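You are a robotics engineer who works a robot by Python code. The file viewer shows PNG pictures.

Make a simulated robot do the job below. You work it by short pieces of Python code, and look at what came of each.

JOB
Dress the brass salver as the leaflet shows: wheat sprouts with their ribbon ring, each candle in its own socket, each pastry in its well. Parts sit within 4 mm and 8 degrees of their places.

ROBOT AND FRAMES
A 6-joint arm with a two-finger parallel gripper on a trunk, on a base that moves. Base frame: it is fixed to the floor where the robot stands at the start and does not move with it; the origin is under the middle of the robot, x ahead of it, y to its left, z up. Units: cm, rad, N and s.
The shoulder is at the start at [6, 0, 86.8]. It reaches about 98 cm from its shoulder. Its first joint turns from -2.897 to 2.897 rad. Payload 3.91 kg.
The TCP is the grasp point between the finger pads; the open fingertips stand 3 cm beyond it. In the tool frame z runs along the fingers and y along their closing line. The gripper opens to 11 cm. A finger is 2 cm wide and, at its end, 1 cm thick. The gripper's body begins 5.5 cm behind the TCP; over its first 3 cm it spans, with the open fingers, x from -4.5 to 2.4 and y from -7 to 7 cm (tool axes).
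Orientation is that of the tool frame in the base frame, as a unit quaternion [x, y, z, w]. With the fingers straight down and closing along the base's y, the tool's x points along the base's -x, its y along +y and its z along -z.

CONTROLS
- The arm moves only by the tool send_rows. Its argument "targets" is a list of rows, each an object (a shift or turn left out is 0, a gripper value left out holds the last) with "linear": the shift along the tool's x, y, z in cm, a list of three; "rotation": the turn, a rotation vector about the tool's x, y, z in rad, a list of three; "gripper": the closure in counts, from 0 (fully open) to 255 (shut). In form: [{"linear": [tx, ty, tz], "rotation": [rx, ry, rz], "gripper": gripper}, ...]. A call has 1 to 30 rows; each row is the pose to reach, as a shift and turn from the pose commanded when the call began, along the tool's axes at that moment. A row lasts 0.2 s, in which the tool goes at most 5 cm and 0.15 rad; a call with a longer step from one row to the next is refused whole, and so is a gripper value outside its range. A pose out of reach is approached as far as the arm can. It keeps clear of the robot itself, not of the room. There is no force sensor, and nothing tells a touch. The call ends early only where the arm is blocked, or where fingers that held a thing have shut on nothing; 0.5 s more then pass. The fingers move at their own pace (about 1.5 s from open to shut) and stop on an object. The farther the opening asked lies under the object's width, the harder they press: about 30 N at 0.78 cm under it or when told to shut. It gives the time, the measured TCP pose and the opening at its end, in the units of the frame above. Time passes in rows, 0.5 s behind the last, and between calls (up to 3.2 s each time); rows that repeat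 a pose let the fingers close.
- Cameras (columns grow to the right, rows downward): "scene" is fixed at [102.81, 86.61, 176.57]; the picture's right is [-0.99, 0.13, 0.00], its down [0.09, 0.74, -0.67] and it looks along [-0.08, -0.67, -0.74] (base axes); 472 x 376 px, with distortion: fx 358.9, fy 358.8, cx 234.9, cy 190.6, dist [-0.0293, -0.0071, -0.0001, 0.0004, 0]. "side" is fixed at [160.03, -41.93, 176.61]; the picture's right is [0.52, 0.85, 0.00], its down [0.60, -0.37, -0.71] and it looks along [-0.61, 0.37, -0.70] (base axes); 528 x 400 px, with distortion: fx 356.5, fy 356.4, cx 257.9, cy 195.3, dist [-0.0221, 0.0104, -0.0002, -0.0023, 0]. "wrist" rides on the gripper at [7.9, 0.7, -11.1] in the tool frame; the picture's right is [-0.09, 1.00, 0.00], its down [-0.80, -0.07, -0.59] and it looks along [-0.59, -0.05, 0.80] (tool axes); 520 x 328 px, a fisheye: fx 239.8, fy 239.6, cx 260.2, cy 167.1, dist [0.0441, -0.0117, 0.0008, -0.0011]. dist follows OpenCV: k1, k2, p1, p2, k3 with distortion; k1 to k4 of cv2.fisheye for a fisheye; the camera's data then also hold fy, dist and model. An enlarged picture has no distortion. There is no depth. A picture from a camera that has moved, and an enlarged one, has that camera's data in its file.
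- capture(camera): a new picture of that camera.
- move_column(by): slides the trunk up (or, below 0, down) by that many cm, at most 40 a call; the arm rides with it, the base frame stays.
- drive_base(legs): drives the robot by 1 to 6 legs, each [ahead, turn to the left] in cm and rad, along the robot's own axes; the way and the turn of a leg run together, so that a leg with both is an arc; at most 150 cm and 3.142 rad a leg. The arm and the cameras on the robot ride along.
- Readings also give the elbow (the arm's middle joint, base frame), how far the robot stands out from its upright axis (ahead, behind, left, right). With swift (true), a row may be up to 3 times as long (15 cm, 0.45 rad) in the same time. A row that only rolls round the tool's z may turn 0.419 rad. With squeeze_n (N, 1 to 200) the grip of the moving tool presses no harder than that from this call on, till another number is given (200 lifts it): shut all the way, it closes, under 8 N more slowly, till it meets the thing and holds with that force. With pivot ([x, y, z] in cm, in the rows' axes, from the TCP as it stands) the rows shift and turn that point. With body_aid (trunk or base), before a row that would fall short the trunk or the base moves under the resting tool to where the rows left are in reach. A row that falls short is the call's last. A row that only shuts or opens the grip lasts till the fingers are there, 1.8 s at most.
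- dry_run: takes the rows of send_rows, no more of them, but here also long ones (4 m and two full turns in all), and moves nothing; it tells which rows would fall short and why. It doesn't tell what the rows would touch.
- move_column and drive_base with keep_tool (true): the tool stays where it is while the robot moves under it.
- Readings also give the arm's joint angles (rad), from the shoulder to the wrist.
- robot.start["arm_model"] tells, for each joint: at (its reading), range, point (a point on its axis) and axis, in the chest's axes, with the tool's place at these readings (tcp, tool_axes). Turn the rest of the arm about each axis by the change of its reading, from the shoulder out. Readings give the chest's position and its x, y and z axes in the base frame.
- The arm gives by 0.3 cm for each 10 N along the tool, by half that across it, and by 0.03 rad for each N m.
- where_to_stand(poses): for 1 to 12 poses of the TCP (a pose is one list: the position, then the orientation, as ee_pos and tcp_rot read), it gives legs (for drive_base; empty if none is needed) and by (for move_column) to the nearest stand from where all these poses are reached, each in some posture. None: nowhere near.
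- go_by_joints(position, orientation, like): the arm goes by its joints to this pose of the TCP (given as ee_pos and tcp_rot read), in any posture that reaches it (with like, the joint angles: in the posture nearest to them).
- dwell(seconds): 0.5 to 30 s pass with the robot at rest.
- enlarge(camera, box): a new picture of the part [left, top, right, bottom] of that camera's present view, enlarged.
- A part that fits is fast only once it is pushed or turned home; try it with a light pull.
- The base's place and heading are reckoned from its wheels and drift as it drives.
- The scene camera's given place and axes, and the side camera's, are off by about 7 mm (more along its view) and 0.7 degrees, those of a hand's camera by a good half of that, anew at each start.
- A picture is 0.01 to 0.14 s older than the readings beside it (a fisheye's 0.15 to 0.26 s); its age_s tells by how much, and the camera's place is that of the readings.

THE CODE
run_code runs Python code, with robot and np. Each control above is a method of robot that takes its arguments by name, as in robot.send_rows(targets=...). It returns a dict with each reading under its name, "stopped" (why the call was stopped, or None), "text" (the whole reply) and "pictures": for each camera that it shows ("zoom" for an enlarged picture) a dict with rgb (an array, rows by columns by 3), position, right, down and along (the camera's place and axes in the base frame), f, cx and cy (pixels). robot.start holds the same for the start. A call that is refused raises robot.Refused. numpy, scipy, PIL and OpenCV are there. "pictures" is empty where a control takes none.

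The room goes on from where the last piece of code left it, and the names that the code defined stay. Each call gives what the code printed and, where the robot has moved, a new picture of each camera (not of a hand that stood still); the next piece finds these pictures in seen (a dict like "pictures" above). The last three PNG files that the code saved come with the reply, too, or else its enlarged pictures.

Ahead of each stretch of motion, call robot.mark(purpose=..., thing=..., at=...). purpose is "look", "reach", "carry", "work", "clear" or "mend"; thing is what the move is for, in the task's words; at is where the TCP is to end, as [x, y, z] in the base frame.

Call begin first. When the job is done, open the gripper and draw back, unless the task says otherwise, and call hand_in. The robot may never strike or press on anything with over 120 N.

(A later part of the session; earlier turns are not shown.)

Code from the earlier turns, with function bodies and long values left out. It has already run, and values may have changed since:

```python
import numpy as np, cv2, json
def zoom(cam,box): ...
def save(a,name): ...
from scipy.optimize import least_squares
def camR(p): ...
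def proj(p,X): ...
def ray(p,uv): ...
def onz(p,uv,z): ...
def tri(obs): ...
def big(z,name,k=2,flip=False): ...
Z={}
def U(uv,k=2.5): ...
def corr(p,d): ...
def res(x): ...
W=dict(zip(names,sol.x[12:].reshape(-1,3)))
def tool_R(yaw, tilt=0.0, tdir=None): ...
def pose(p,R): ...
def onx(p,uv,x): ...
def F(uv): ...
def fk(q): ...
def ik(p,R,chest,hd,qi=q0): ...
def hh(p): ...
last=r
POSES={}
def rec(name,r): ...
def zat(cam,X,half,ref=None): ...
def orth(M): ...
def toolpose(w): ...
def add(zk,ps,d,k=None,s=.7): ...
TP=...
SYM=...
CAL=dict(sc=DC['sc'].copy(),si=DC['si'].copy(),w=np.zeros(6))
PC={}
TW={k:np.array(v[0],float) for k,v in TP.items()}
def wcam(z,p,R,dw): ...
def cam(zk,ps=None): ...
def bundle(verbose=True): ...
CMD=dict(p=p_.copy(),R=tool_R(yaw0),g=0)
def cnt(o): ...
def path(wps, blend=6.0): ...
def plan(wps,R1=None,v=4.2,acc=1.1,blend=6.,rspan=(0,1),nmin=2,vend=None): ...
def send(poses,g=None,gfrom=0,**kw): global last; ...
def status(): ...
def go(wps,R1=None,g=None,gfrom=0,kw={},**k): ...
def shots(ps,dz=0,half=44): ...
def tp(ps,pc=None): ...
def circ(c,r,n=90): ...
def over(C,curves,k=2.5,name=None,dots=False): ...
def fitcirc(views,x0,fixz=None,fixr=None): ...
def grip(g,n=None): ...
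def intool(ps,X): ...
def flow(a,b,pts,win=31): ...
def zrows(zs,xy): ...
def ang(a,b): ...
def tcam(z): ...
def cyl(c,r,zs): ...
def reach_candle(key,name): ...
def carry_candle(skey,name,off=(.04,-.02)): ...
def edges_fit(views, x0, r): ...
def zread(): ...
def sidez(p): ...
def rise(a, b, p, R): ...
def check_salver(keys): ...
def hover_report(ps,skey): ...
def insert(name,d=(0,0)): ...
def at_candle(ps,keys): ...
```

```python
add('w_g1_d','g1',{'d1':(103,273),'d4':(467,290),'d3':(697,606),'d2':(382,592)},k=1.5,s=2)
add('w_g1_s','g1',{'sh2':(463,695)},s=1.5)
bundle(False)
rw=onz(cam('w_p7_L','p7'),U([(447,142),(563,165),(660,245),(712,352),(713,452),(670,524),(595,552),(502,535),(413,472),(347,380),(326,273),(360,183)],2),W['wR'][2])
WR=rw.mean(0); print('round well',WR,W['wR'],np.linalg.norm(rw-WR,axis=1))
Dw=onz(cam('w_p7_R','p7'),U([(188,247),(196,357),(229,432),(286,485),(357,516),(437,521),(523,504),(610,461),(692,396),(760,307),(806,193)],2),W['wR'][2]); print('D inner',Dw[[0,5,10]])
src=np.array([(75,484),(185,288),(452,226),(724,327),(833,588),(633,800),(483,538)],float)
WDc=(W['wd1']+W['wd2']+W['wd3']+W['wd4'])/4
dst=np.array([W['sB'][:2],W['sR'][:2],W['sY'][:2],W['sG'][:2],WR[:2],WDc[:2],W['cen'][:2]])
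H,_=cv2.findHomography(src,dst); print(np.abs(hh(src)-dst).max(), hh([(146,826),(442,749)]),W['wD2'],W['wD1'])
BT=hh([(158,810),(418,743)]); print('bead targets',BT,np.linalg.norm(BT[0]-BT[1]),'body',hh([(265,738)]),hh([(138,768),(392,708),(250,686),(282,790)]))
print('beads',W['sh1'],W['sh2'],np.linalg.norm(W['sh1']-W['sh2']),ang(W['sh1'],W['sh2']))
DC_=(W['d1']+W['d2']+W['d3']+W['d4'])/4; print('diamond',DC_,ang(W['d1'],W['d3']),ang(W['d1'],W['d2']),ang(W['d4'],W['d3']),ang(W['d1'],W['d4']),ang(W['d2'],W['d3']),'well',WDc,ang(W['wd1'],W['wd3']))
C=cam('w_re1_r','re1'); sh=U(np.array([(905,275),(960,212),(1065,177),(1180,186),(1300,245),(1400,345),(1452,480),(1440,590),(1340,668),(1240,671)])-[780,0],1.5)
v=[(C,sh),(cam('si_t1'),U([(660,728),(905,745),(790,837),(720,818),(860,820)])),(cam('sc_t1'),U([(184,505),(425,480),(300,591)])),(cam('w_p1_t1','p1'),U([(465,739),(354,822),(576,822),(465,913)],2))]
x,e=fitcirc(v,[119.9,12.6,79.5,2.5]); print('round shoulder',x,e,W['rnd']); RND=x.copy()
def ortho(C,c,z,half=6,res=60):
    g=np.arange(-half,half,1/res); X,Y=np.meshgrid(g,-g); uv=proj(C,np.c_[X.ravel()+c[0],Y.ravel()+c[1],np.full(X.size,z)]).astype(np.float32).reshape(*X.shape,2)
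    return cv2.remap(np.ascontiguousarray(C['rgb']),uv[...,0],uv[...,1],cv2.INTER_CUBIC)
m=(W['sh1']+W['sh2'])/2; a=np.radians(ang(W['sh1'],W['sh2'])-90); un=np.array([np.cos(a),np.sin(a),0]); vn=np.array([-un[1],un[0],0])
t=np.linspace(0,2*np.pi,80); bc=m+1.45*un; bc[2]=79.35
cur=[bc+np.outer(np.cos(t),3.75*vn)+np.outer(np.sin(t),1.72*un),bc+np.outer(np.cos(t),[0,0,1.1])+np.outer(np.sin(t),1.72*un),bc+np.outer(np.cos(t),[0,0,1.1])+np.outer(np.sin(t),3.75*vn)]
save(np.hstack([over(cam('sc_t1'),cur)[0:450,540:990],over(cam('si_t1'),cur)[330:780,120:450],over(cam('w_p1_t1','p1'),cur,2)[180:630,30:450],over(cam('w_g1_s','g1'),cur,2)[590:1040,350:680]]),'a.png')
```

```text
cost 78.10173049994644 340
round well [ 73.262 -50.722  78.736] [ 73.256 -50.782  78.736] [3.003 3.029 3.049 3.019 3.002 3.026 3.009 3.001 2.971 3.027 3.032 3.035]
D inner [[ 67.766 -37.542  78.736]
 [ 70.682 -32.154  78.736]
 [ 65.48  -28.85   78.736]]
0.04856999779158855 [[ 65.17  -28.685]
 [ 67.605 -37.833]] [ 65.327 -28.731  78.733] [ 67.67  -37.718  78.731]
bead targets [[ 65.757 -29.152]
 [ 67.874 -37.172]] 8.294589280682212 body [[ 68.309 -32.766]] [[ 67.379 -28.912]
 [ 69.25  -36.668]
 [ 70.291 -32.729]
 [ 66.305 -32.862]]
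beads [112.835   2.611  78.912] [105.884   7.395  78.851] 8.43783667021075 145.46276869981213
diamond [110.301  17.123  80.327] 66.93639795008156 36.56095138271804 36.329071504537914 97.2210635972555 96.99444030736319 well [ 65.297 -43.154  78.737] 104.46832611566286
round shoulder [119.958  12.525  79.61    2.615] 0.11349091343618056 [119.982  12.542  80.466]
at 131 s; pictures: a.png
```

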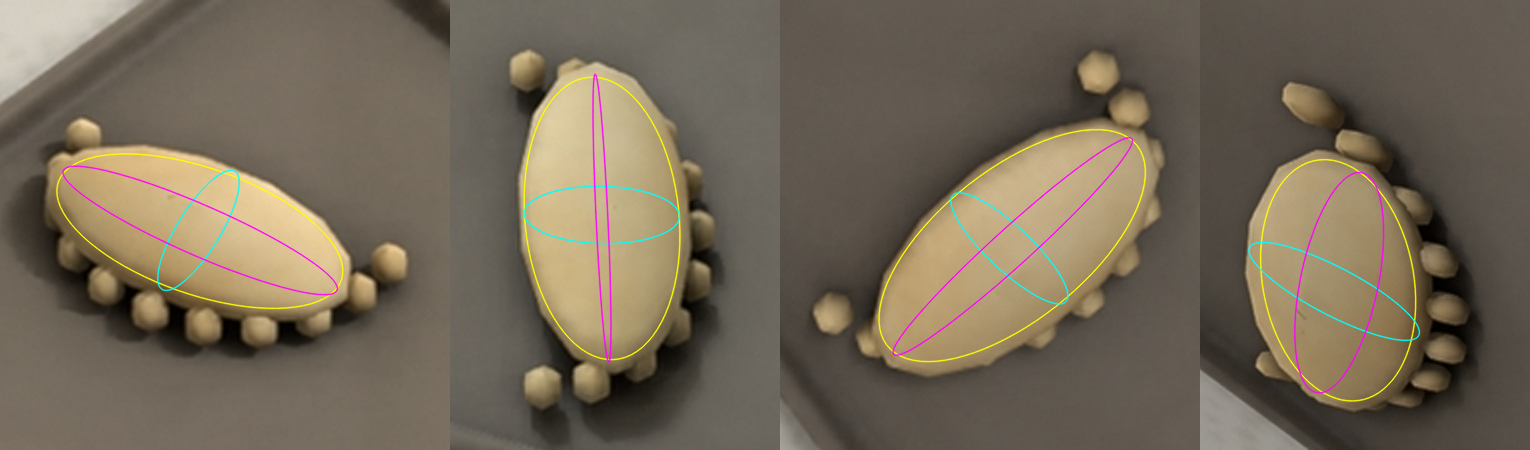

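```python
ZP=81.98; PB=[170,40,350,200]
def reach_pastry(c,yaw,op,name):
    p=CMD['p']; robot.mark(purpose='reach',thing=name,at=[*map(float,c),ZP])
    ps=plan([[p[0],p[1],99],[*c,93],[*c,ZP]],tool_R(np.radians(yaw)),v=4.7,acc=1.1,vend=.45,blend=[4,7],rspan=(.17,.85))
    k=next(i for i,(q,_) in enumerate(ps) if q[2]>96)
    send(ps,cnt(op),k+1)
if insert('blue candle',(.02,.03)):
    reach_pastry([119.96,12.53],-51,7.6,'round pastry')
    rec('o1',last); Z['w_o1']=zoom('wrist',PB)
    over(tcam(Z['w_o1']),cyl([0,0],2.6,[ZP-79.6])+cyl([0,0],1.3,[ZP-80.47]),2,'c.png'); check_salver(['sG','sY','sR','sB'])
```

```text
t 133.1 cmd [ 78.057 -29.313  85.35 ] cam-cmd [0.007 0.04  0.683] read-cmd [-0.027 -0.097  0.69 ] rot mrad [-0.592 -4.328 -0.076] open 1.58 chest z 110.59 q [1.096, 0.649, 0.0, 2.159, 0.002, 0.333, -1.086]
stop at 86.03656743516393
t 134.1 cmd [ 78.057 -29.313  86.   ] cam-cmd [0.008 0.024 0.043] read-cmd [-0.027 -0.107  0.05 ] rot mrad [-1.089 -4.41  -0.079] open 4.15 chest z 110.5 q [1.096, 0.646, 0.0, 2.162, 0.0, 0.332, -1.086]
t 139.2 cmd [119.96  12.53  81.98] cam-cmd [ 0.132 -0.032 -0.033] read-cmd [ 0.01 -0.08 -0.16] rot mrad [-2.08  -2.944  0.31 ] open 7.55 chest z 110.5 q [0.126, 1.236, 0.0, 0.93, 0.0, 0.976, 1.035]
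o1 [119.97  12.45  81.82] cam in tool [  7.9     0.801 -11.2  ] [[-0.0877, 0.9961, -0.0009], [-0.7995, -0.0709, -0.5964], [-0.5942, -0.0516, 0.8027]]
at 139 s; pictures: scene, wrist, side, c.png, a.png, b.png
```

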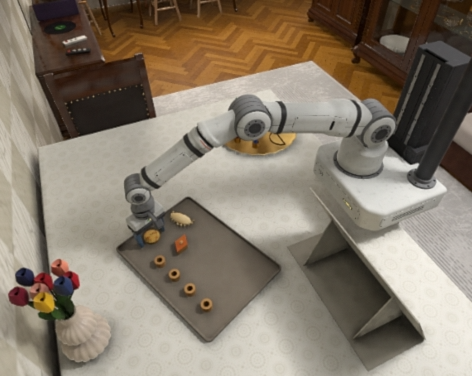

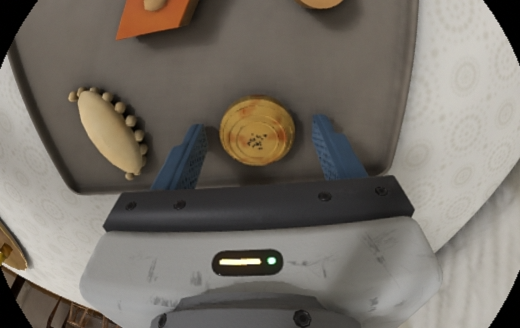

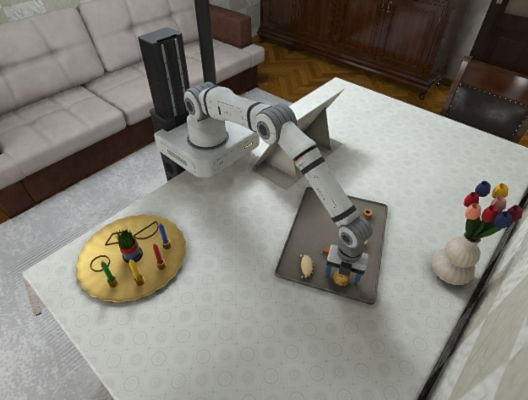

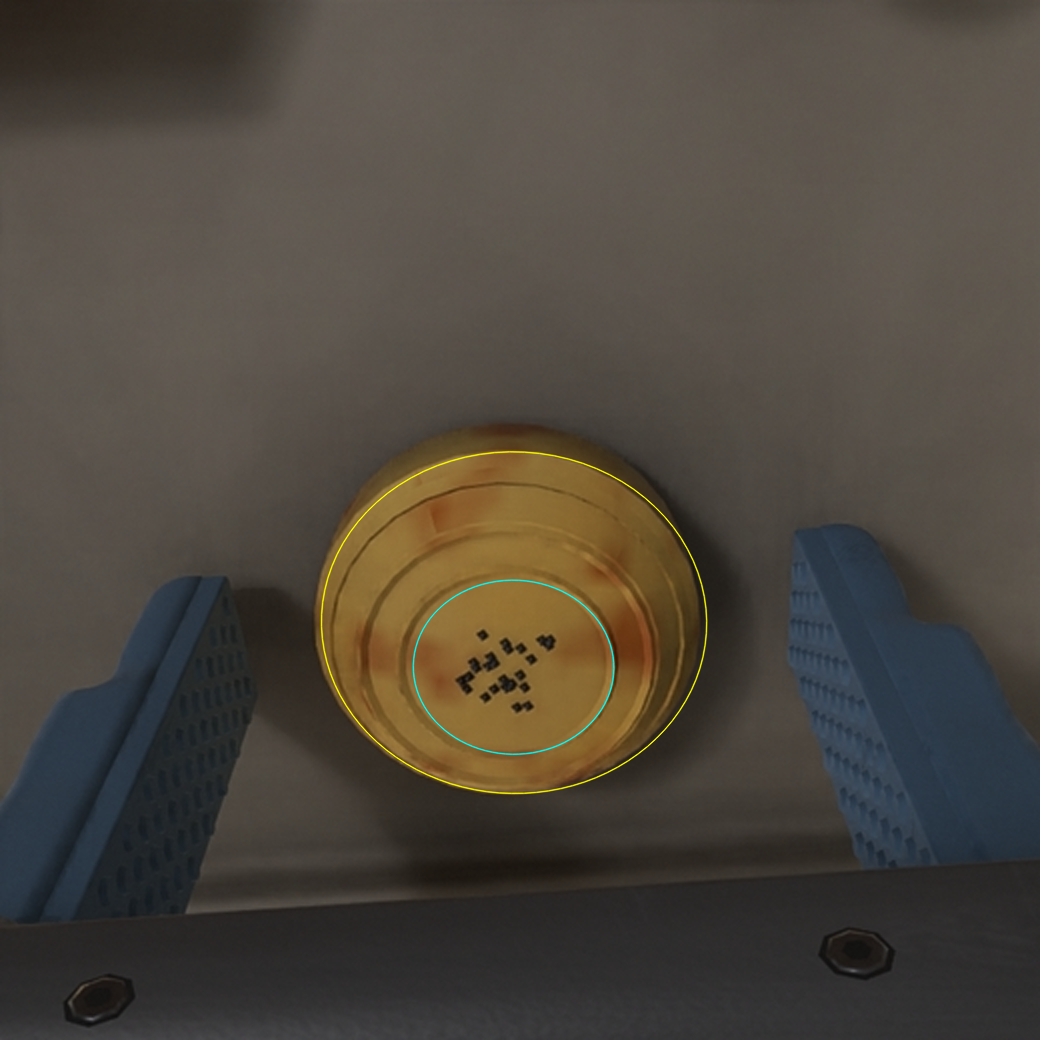

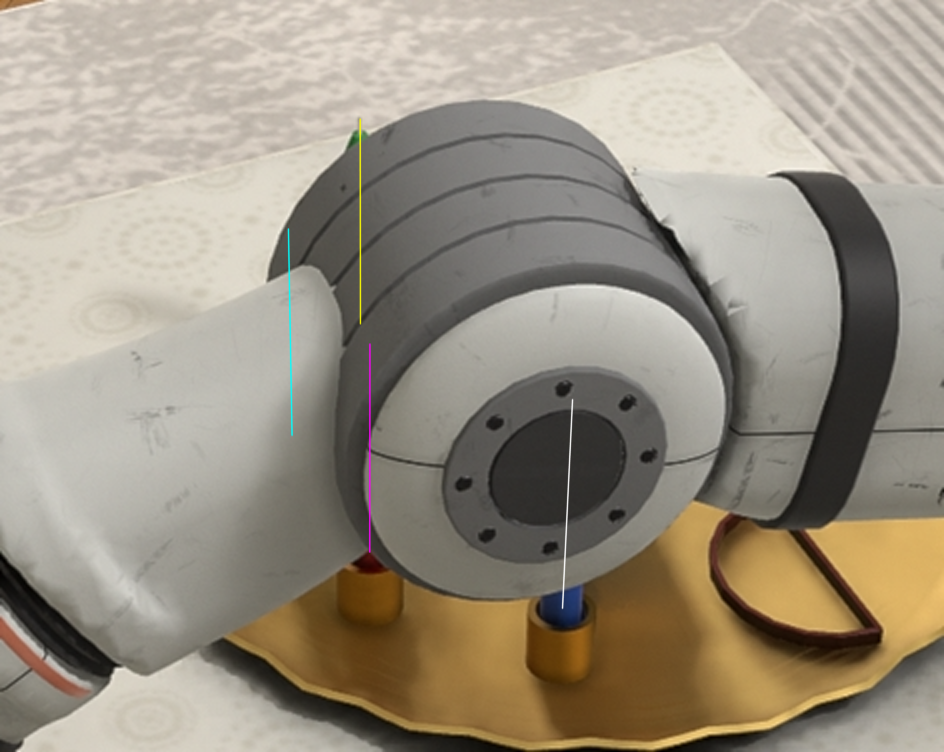

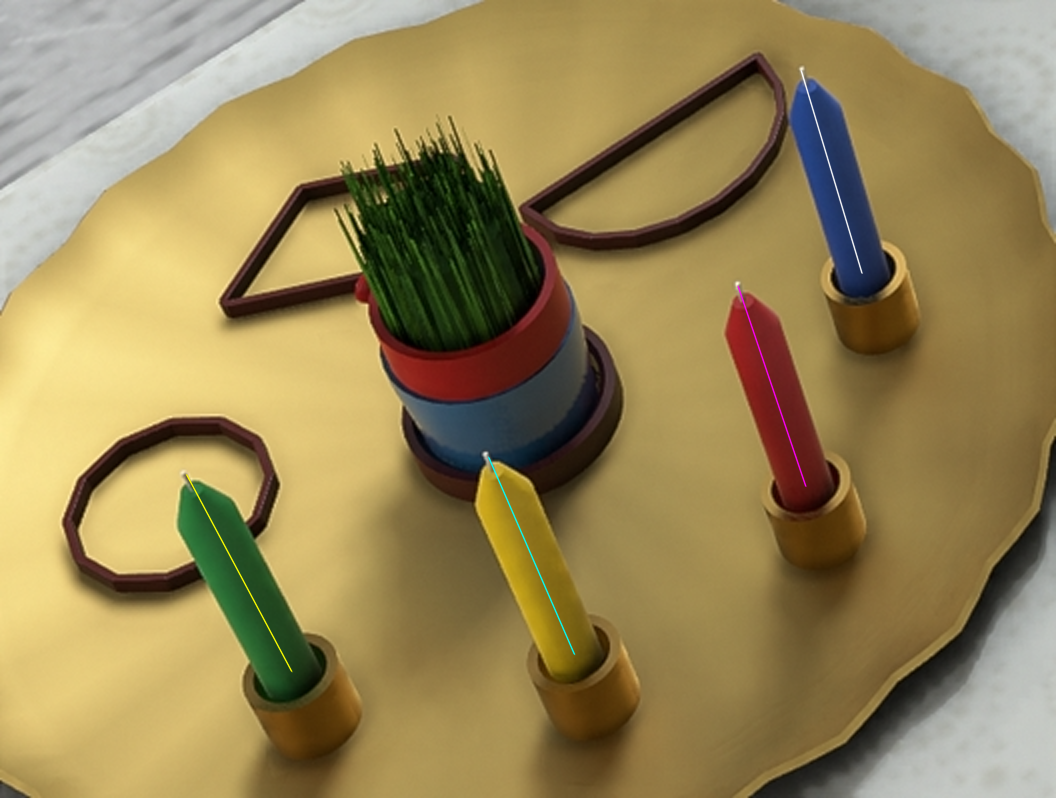

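```python
Z['w_o1_s']=zoom('wrist',[62,80,155,188])
grip(cnt(4.6),4); Z['w_o2']=zoom('wrist',PB)
f=flow(Z['w_o1'],Z['w_o2'],[(252,335)],41); print(f)
def carry_pastry(c,yaw,name,zc=99):
    p=CMD['p'].copy(); robot.mark(purpose='carry',thing=name,at=[*map(float,c),81.85])
    go([[p[0],p[1],92],[*c,zc],[*c,83.1]],tool_R(np.radians(yaw)),v=4.6,acc=.8,vend=.45,blend=[6,4],rspan=(.08,.8))
def pastry_report(ps,c,cur):
    rec(ps,last); Z['w_'+ps]=zoom('wrist',PB); c=np.array([c[0],c[1],80.])
    Z['sc_'+ps]=zat('scene',c,40); Z['si_'+ps]=zat('side',c,44)
    over(cam('sc_'+ps),cur,2.5,'a.png'); over(cam('si_'+ps),cur,2.5,'b.png'); over(cam('w_'+ps,ps),cur,2,'c.png')
if 4.9<last['opening']<5.5 and np.abs(f).max()<8:
    print('height over red candle',92+(100-92)*.72-3.7)
    carry_pastry(WR[:2]+[.07,-.03],-60,'round pastry',100); pastry_report('o3',WR,[circ(WR,3.02)])
```

```text
t 141.9 cmd [119.96  12.53  81.98] cam-cmd [ 0.141 -0.031 -0.046] read-cmd [ 0.02 -0.08 -0.17] rot mrad [-2.946 -1.012  0.379] open 5.0 chest z 110.5 q [0.126, 1.237, 0.0, 0.927, -0.002, 0.979, 1.037]
[[2.861 2.127]]
height over red candle 94.06
t 148.2 cmd [ 73.332 -50.752  83.1  ] cam-cmd [0.009 0.063 0.018] read-cmd [0.048 0.022 0.12 ] rot mrad [-2.102  5.11   1.958] open 5.03 chest z 110.5 q [1.408, 0.916, 0.0, 1.616, -0.009, 0.611, -0.086]
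o3 [ 73.38 -50.73  83.22] cam in tool [  7.964   0.686 -10.992] [[-0.0891, 0.996, 0.0003], [-0.8011, -0.0715, -0.5943], [-0.5919, -0.0533, 0.8042]]
at 148 s; pictures: scene, wrist, side, a.png, b.png, c.png
```

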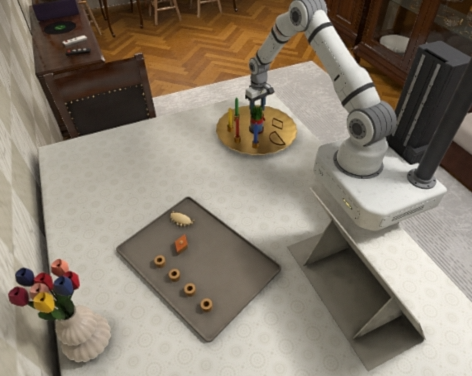

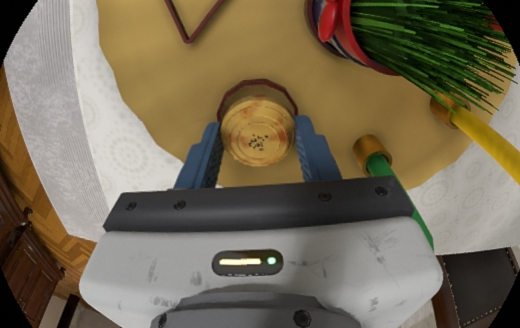

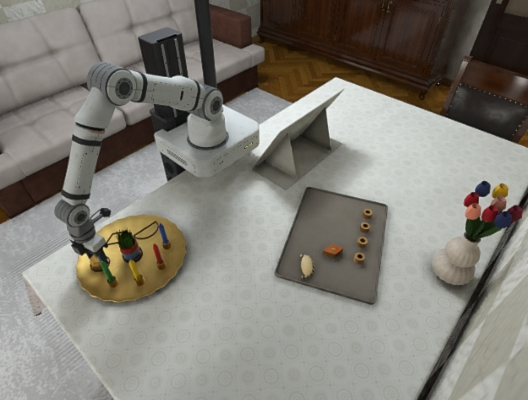

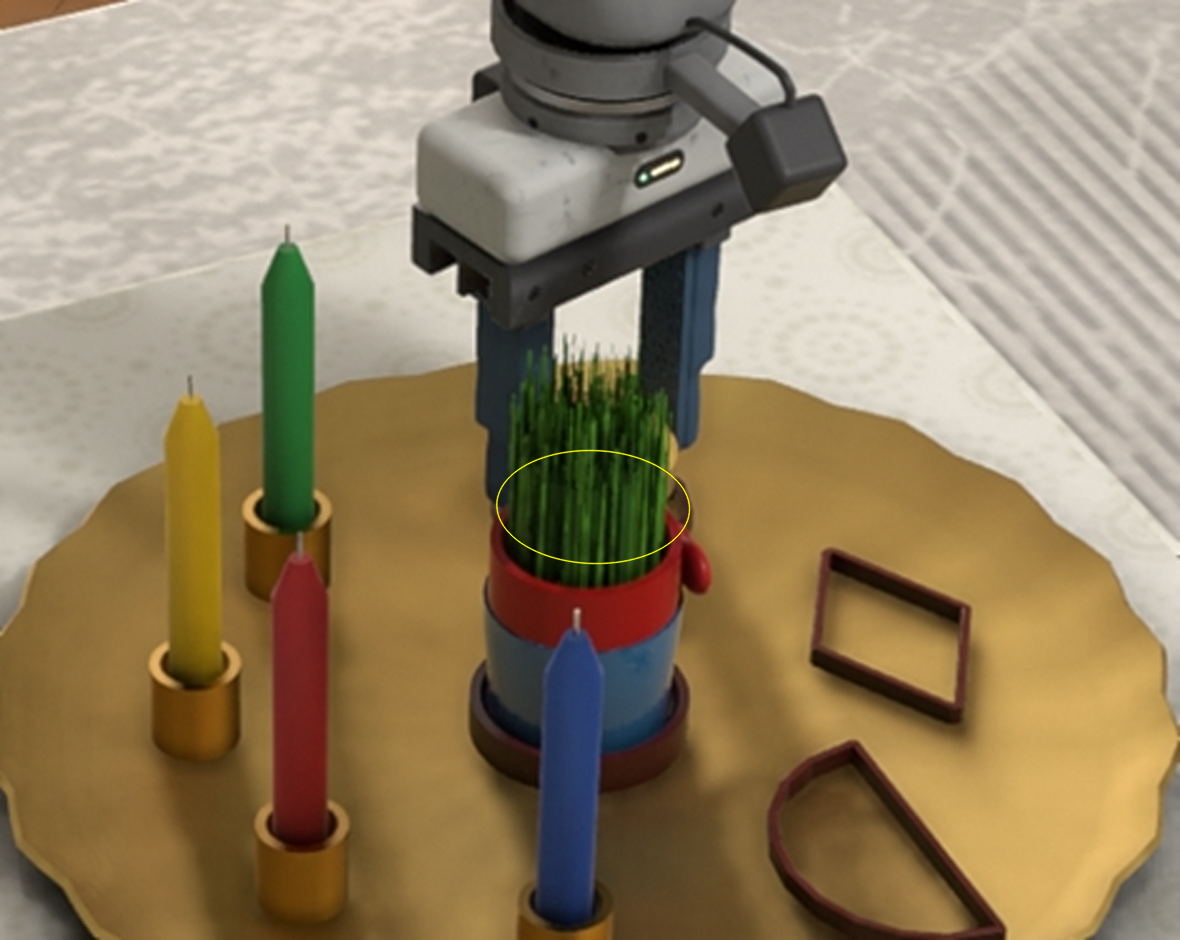

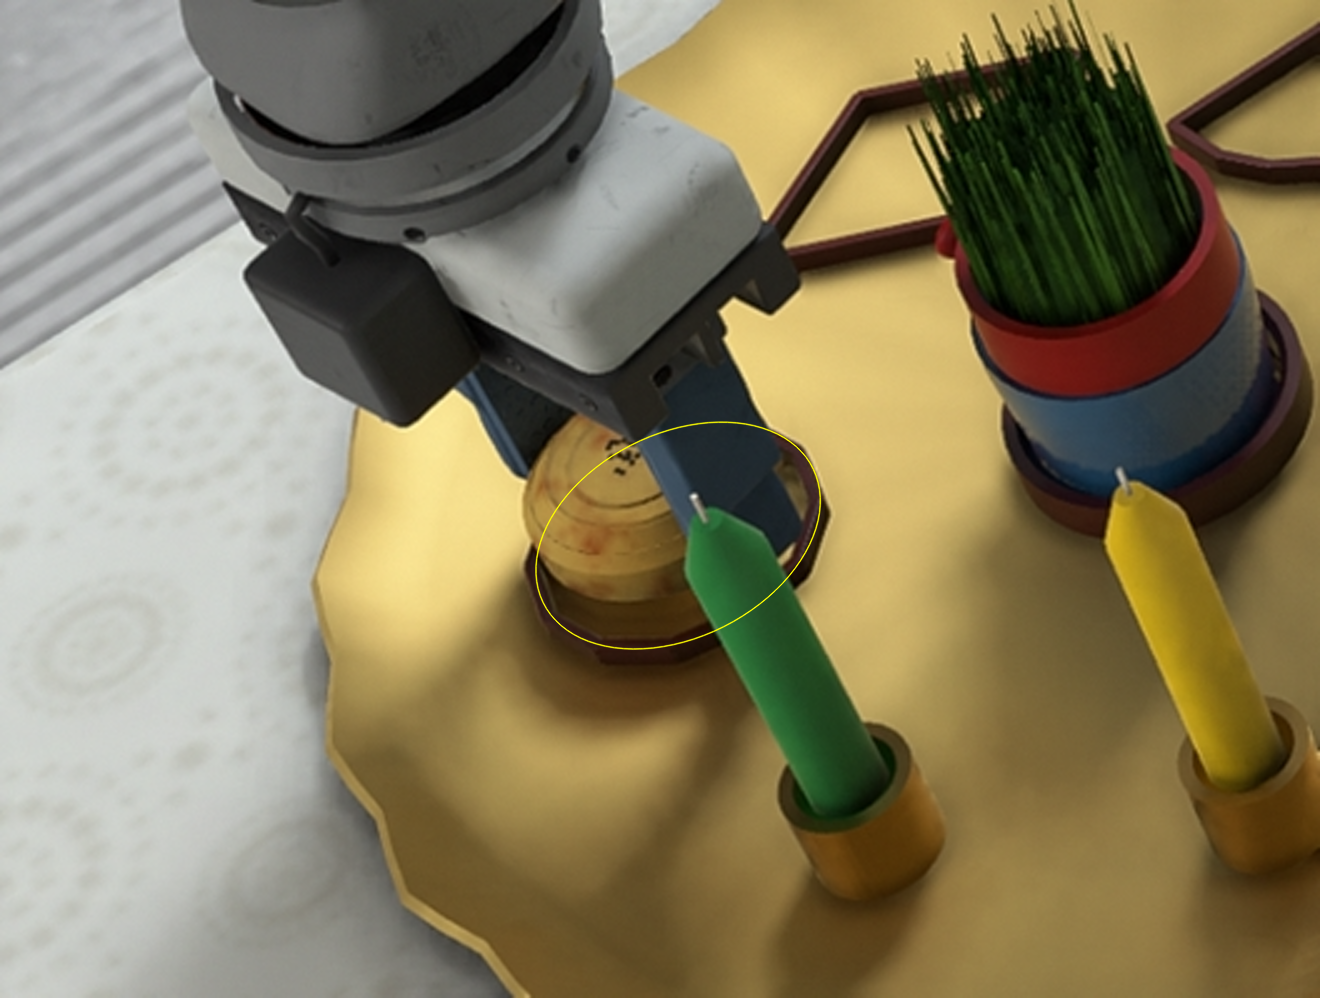

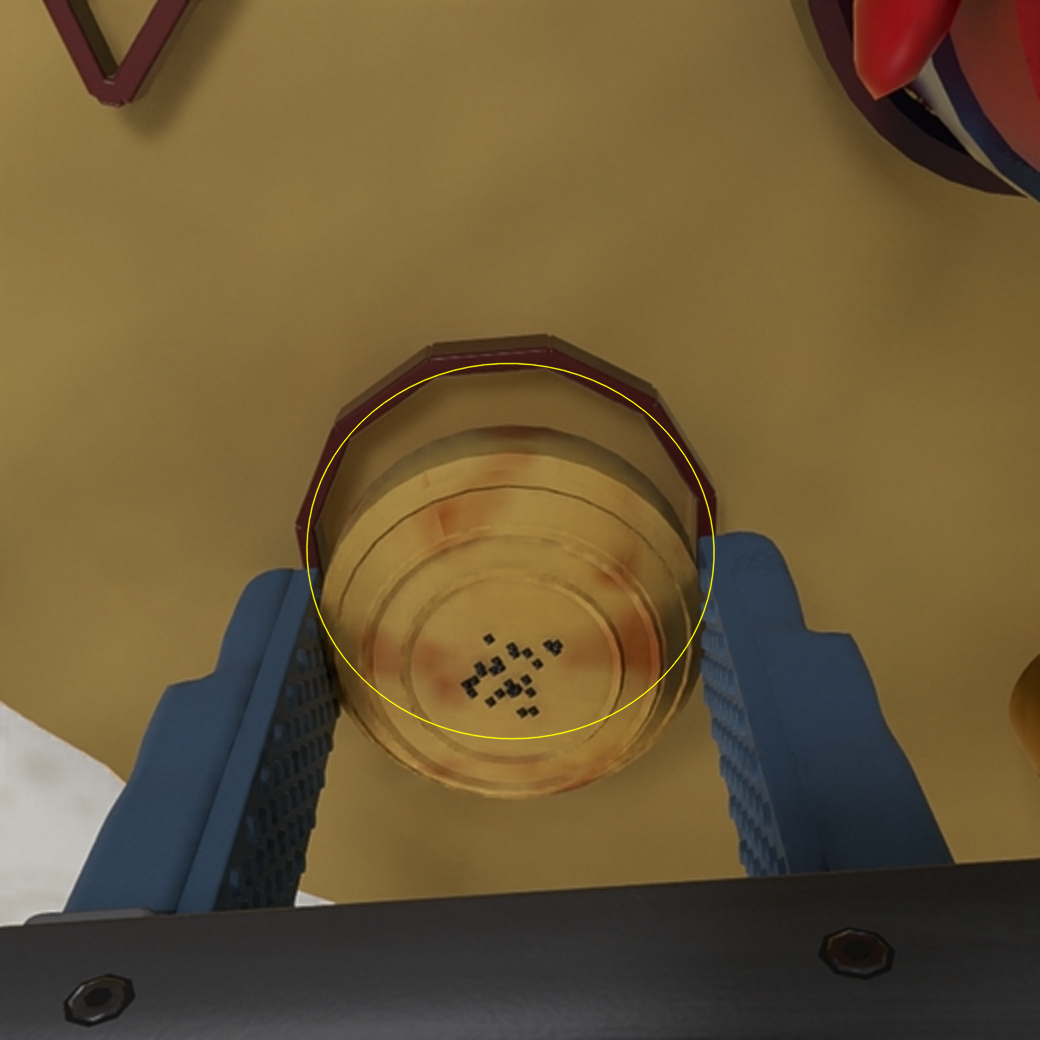

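```python
TP['Tscr1r']=([2.4,4.6,-6.4],0,.5); TP['Tscr4r']=([2.4,-4.6,-6.4],0,.5); TW['Tscr1r']=TW['Tscr1']*[-1,1,1]; TW['Tscr4r']=TW['Tscr4']*[-1,1,1]
SYM+=[('Tscr1','Tscr1r',[-1,1,1]),('Tscr4','Tscr4r',[-1,1,1])]
def refine(ps,wobs,tobs):
    # tool pose from wrist views of known world points and fixed views of tool points
    def f(d):
        p,R=tp(ps,{ps:d}); r=[d/[.07,.07,.07,.002,.002,.002]]
        for zk,X,uv in wobs: r.append((proj(wcam(Z[zk],p,R,CAL['w']),X)-U(uv,2)).ravel()/1.2)
        for zk,n,uv in tobs: r.append((proj(cam(zk),p+R@(TW[n]+[0,TP[n][1]*(POSES[ps]['open']-11)/2,0]))-U(uv)).ravel()/.7)
        return np.concatenate(r)
    s=least_squares(f,np.zeros(6)); PC[ps]=s.x; print('refine',s.x[:3],s.x[3:]*1e3,np.abs(s.fun).max()); return tp(ps)
uv=np.array([(307,527),(343,430),(432,363),(549,357),(652,403),(707,496)],float)
pr=(proj(cam('w_o3','o3'),rw)+.5)*2-.5; idx=[int(np.argmin(np.linalg.norm(pr-u,axis=1))) for u in uv]; print(idx)
p,R=refine('o3',[('w_o3',rw[idx],uv),('w_o3',W['wd1'],(112,95))],[('sc_o3','Tscr1r',(534,293)),('sc_o3','Tscr2r',(588,269)),('sc_o3','Tscr3r',(718,209)),('si_o3','Tscr1',(587,403)),('si_o3','Tscr4',(265,229)),('si_o3','Tcpf',(661,376))])
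x,e=fitcirc([(tcam(Z['w_o3']),U([(513,455),(515,798),(370,745),(660,745),(370,505),(655,503)],2))],[0,0,2.3,2.6],fixz=2.3); print('pastry in tool',x,e)
pc_=p+R@(x[:3]+[0,0,1.35]); print(p,pc_,'off',WR-pc_)
```

```text
[0, 1, 2, 3, 4, 5]
refine [ 0.035 -0.089  0.039] [-2.46  -0.379 -1.411] 2.9352052455853084
pastry in tool [-0.024  0.008  2.3    2.645] 0.039014368040637404
[ 73.396 -50.798  83.208] [ 73.398 -50.831  79.559] off [-0.135  0.109 -0.822]
at 148 s; pictures: none, as the robot has not moved
```

```python
def set_down(d,z,name,op):
    xy=CMD['p'][:2]+d; z0=CMD['p'][2]
    robot.mark(purpose='carry',thing=name,at=[*map(float,xy),float(z)])
    send(zrows(z0+(z-.15-z0)*np.array([.1,.33,.58,.78,.93,1]),xy))
    zr=zread(); print('stop at',zr)
    Z['w_set']=zoom('wrist',PB)
    if last['stopped'] or zr>z+.3: return False
    robot.mark(purpose='clear',thing=name,at=[*map(float,xy),97.0])
    send(zrows([z+.05,z+.05],xy),cnt(op),1)
    return last['opening']>op-.5
if set_down([-.125,.1],81.7,'round pastry',6.8):
    reach_pastry(DC_[:2]+[-.04,.02],-82.9,6.0,'diamond pastry')
    rec('di1',last); Z['w_di1']=zoom('wrist',PB)
    dia=np.array([W[k] for k in ('d1','d2','d3','d4','d1')])
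    over(tcam(Z['w_di1']),[CMD['R'].inv().apply(dia-[*DC_[:2],ZP-.05])],2,'c.png')
Z['si_chk']=zat('side',[75,-45,82],44); over(cam('si_chk'),[circ([*WR[:2],79.48],2.62)],2.5,'b.png'); big(Z['w_set'],'a.png',1.5)
```

```text
t 149.7 cmd [ 73.207 -50.652  81.55 ] cam-cmd [-0.126 -0.022  0.406] read-cmd [-0.107 -0.038  0.42 ] rot mrad [-3.432 -0.27   4.76 ] open 4.98 chest z 110.52 q [1.414, 0.937, 0.0, 1.616, 0.0, 0.586, -0.099]
stop at 81.96281156229588
t 150.7 cmd [ 73.207 -50.652  81.75 ] cam-cmd [-0.082 -0.027 -0.012] read-cmd [-0.077 -0.018 -0.03 ] rot mrad [-1.871 -1.202  1.14 ] open 6.81 chest z 110.49 q [1.412, 0.942, 0.0, 1.618, 0.002, 0.581, -0.096]
t 156.8 cmd [110.261  17.143  81.98 ] cam-cmd [-0.05  -0.121 -0.064] read-cmd [ 0.009 -0.183 -0.04 ] rot mrad [ 0.533 -1.698  5.107] open 5.89 chest z 110.5 q [0.033, 1.021, 0.0, 1.415, 0.0, 0.703, 1.682]
di1 [110.27  16.96  81.94] cam in tool [  7.95    0.621 -11.091] [[-0.0864, 0.9962, 0.0001], [-0.8027, -0.0695, -0.5922], [-0.59, -0.0512, 0.8058]]
at 157 s; pictures: scene, wrist, side, c.png, b.png, a.png
```

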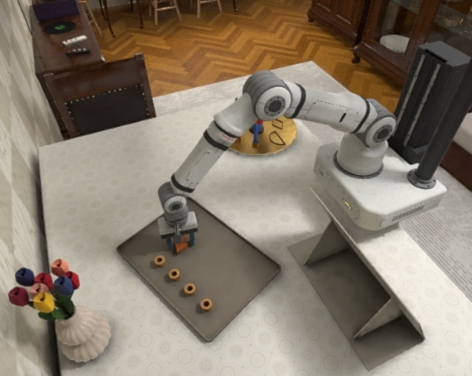

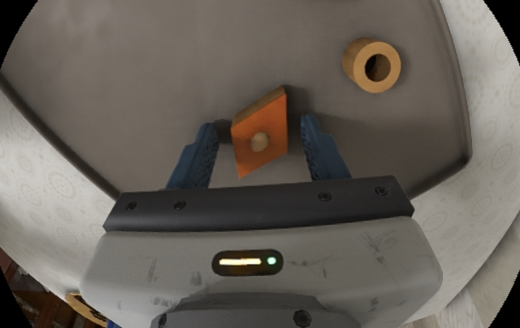

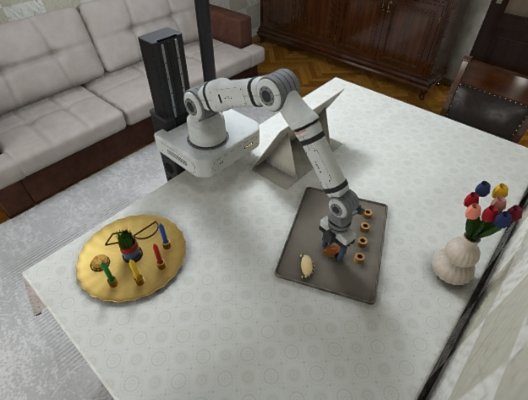

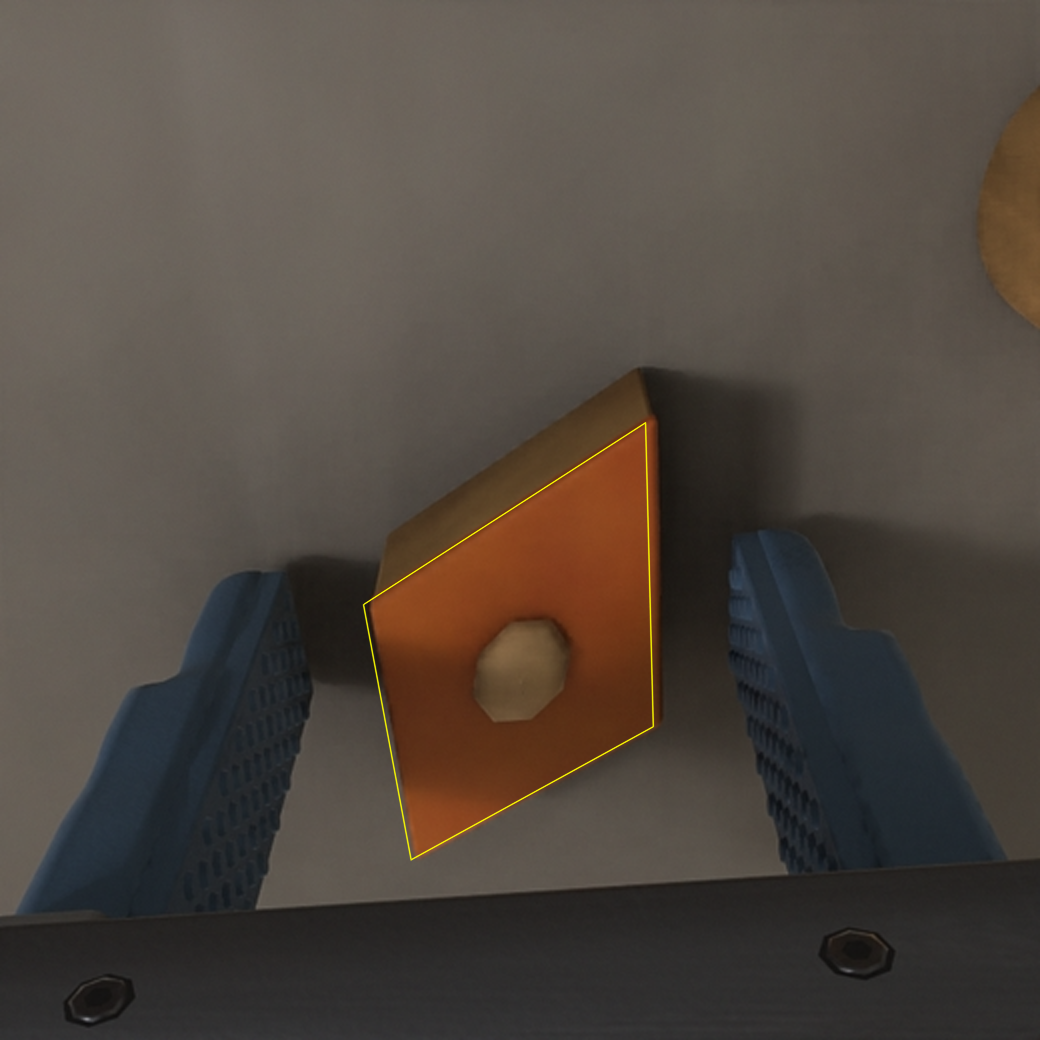

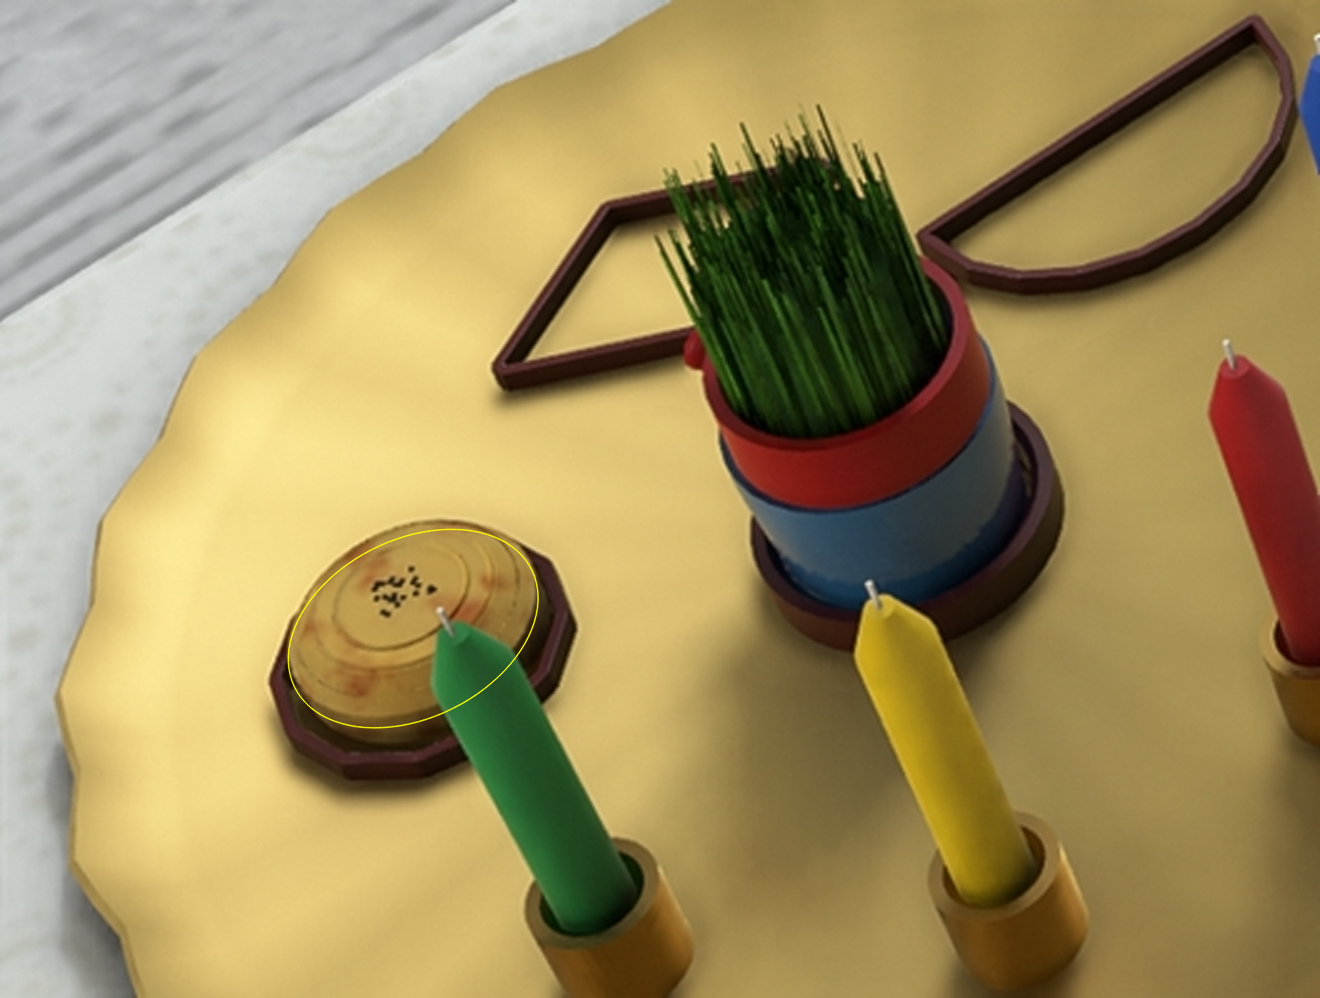

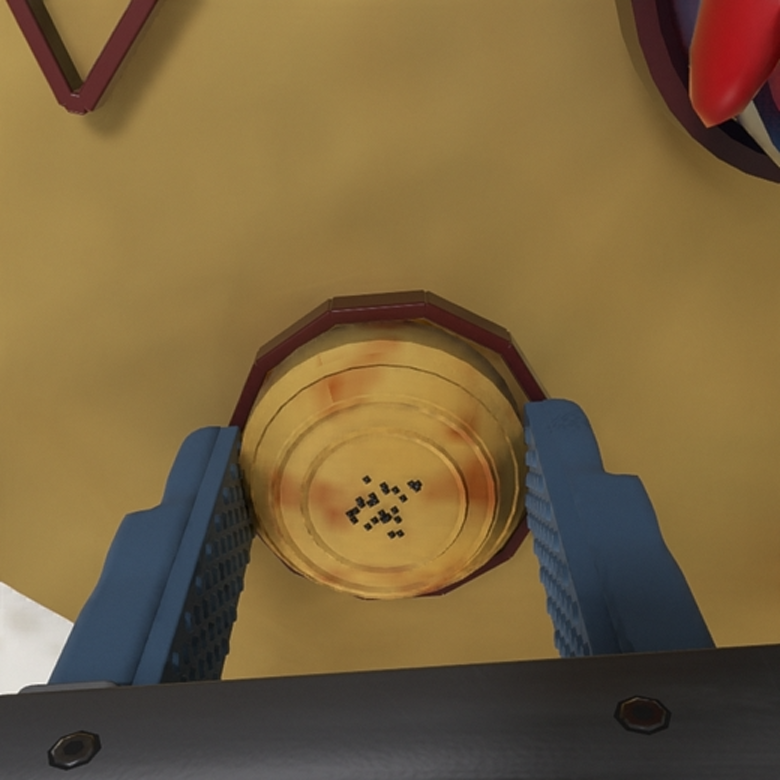

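```python
Z['si_rnd']=Z['si_chk']
grip(cnt(3.0),4); rec('di2',last); Z['w_di2']=zoom('wrist',PB)
over(tcam(Z['w_di2']),[CMD['R'].inv().apply(dia-[*DC_[:2],ZP-.05])],2,'c.png')
Z['sc_di2']=zat('scene',DC_,40); Z['si_di2']=zat('side',DC_,44)
save(np.hstack([over(cam('sc_di2'),[dia],2.5)[200:800,300:900],over(cam('si_di2'),[dia],2.5)[200:800,350:950]]),'a.png')
```

```text
t 159.9 cmd [110.261  17.143  81.98 ] cam-cmd [ 0.025 -0.081 -0.047] read-cmd [ 0.039 -0.223 -0.09 ] rot mrad [-0.349 -0.413  5.062] open 3.19 chest z 110.5 q [0.033, 1.023, 0.0, 1.412, 0.0, 0.707, 1.682]
di2 [110.3   16.92  81.89] cam in tool [  8.017   0.675 -11.163] [[-0.0864, 0.9962, 0.0001], [-0.8031, -0.0697, -0.5917], [-0.5895, -0.0512, 0.8062]]
at 160 s; pictures: scene, wrist, side, c.png, a.png
```

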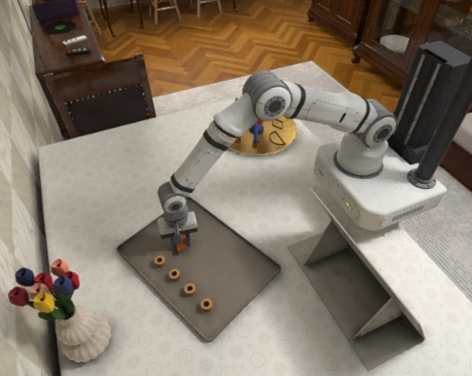

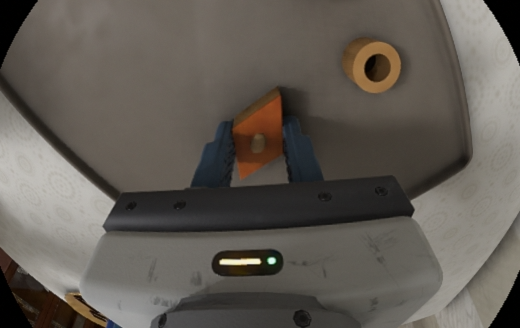

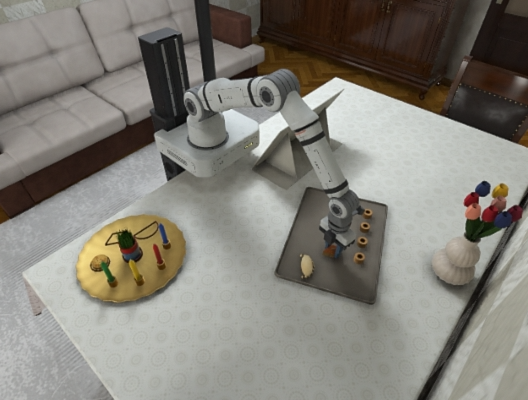

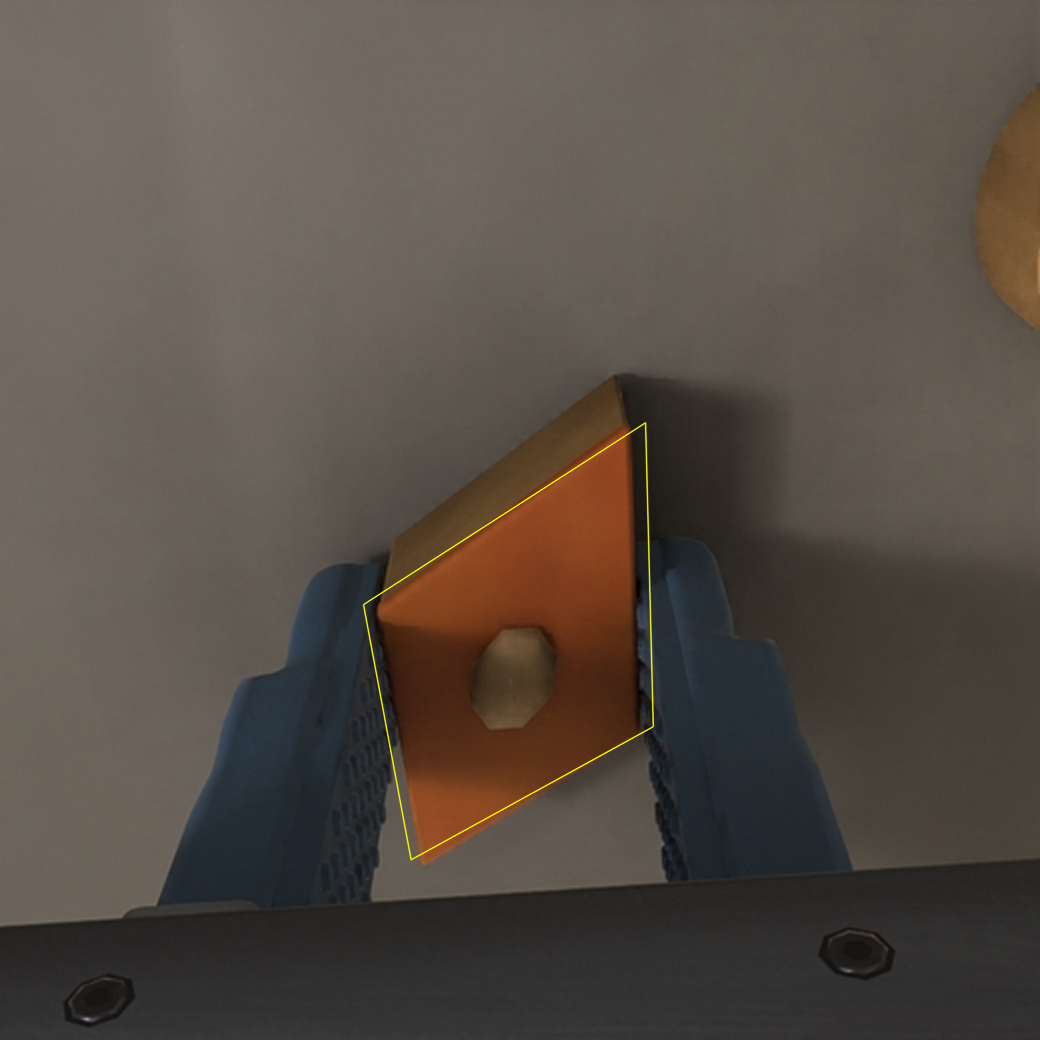

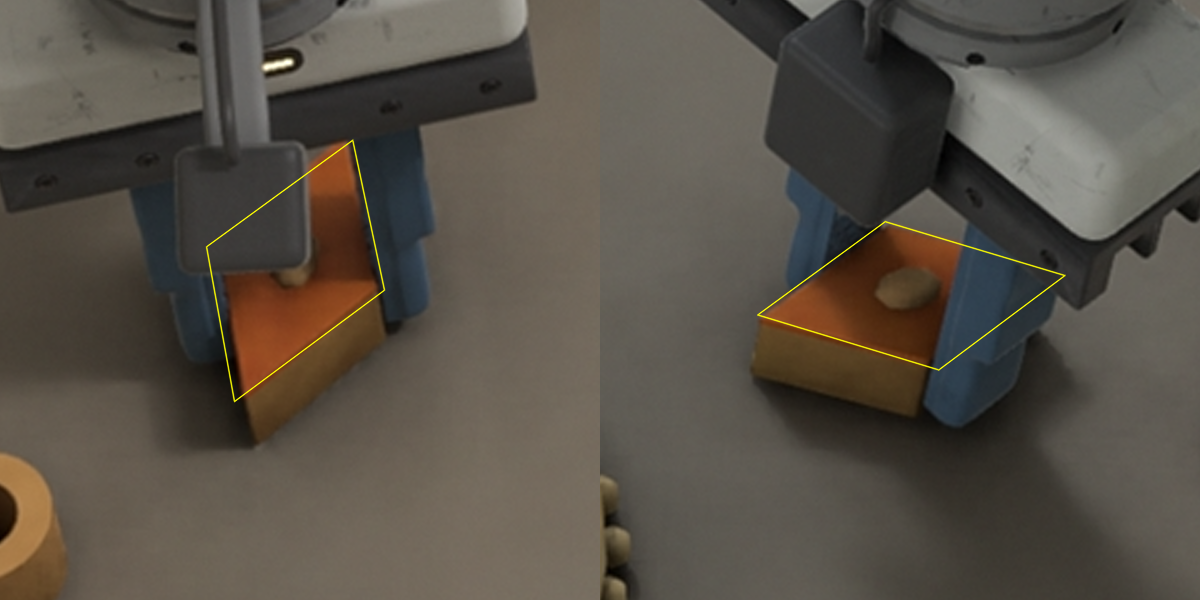

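```python
send([(CMD['p'],CMD['R'])],squeeze_n=1.5)
rec('di2',last); Z['w_di2']=zoom('wrist',PB)
over(tcam(Z['w_di2']),[CMD['R'].inv().apply(dia-[*DC_[:2],ZP-.05])],2,'c.png');
```

```text
t 160.2 cmd [110.261  17.143  81.98 ] cam-cmd [ 0.038 -0.081 -0.027] read-cmd [ 0.049 -0.213 -0.07 ] rot mrad [-0.346 -0.593  5.122] open 3.18 chest z 110.5 q [0.033, 1.023, 0.0, 1.41, 0.0, 0.707, 1.682]
di2 [110.31  16.93  81.91] cam in tool [  8.007   0.673 -11.163] [[-0.0864, 0.9962, -0.0001], [-0.8031, -0.0697, -0.5917], [-0.5895, -0.051, 0.8062]]
at 160 s; pictures: scene, wrist, side, c.png
```

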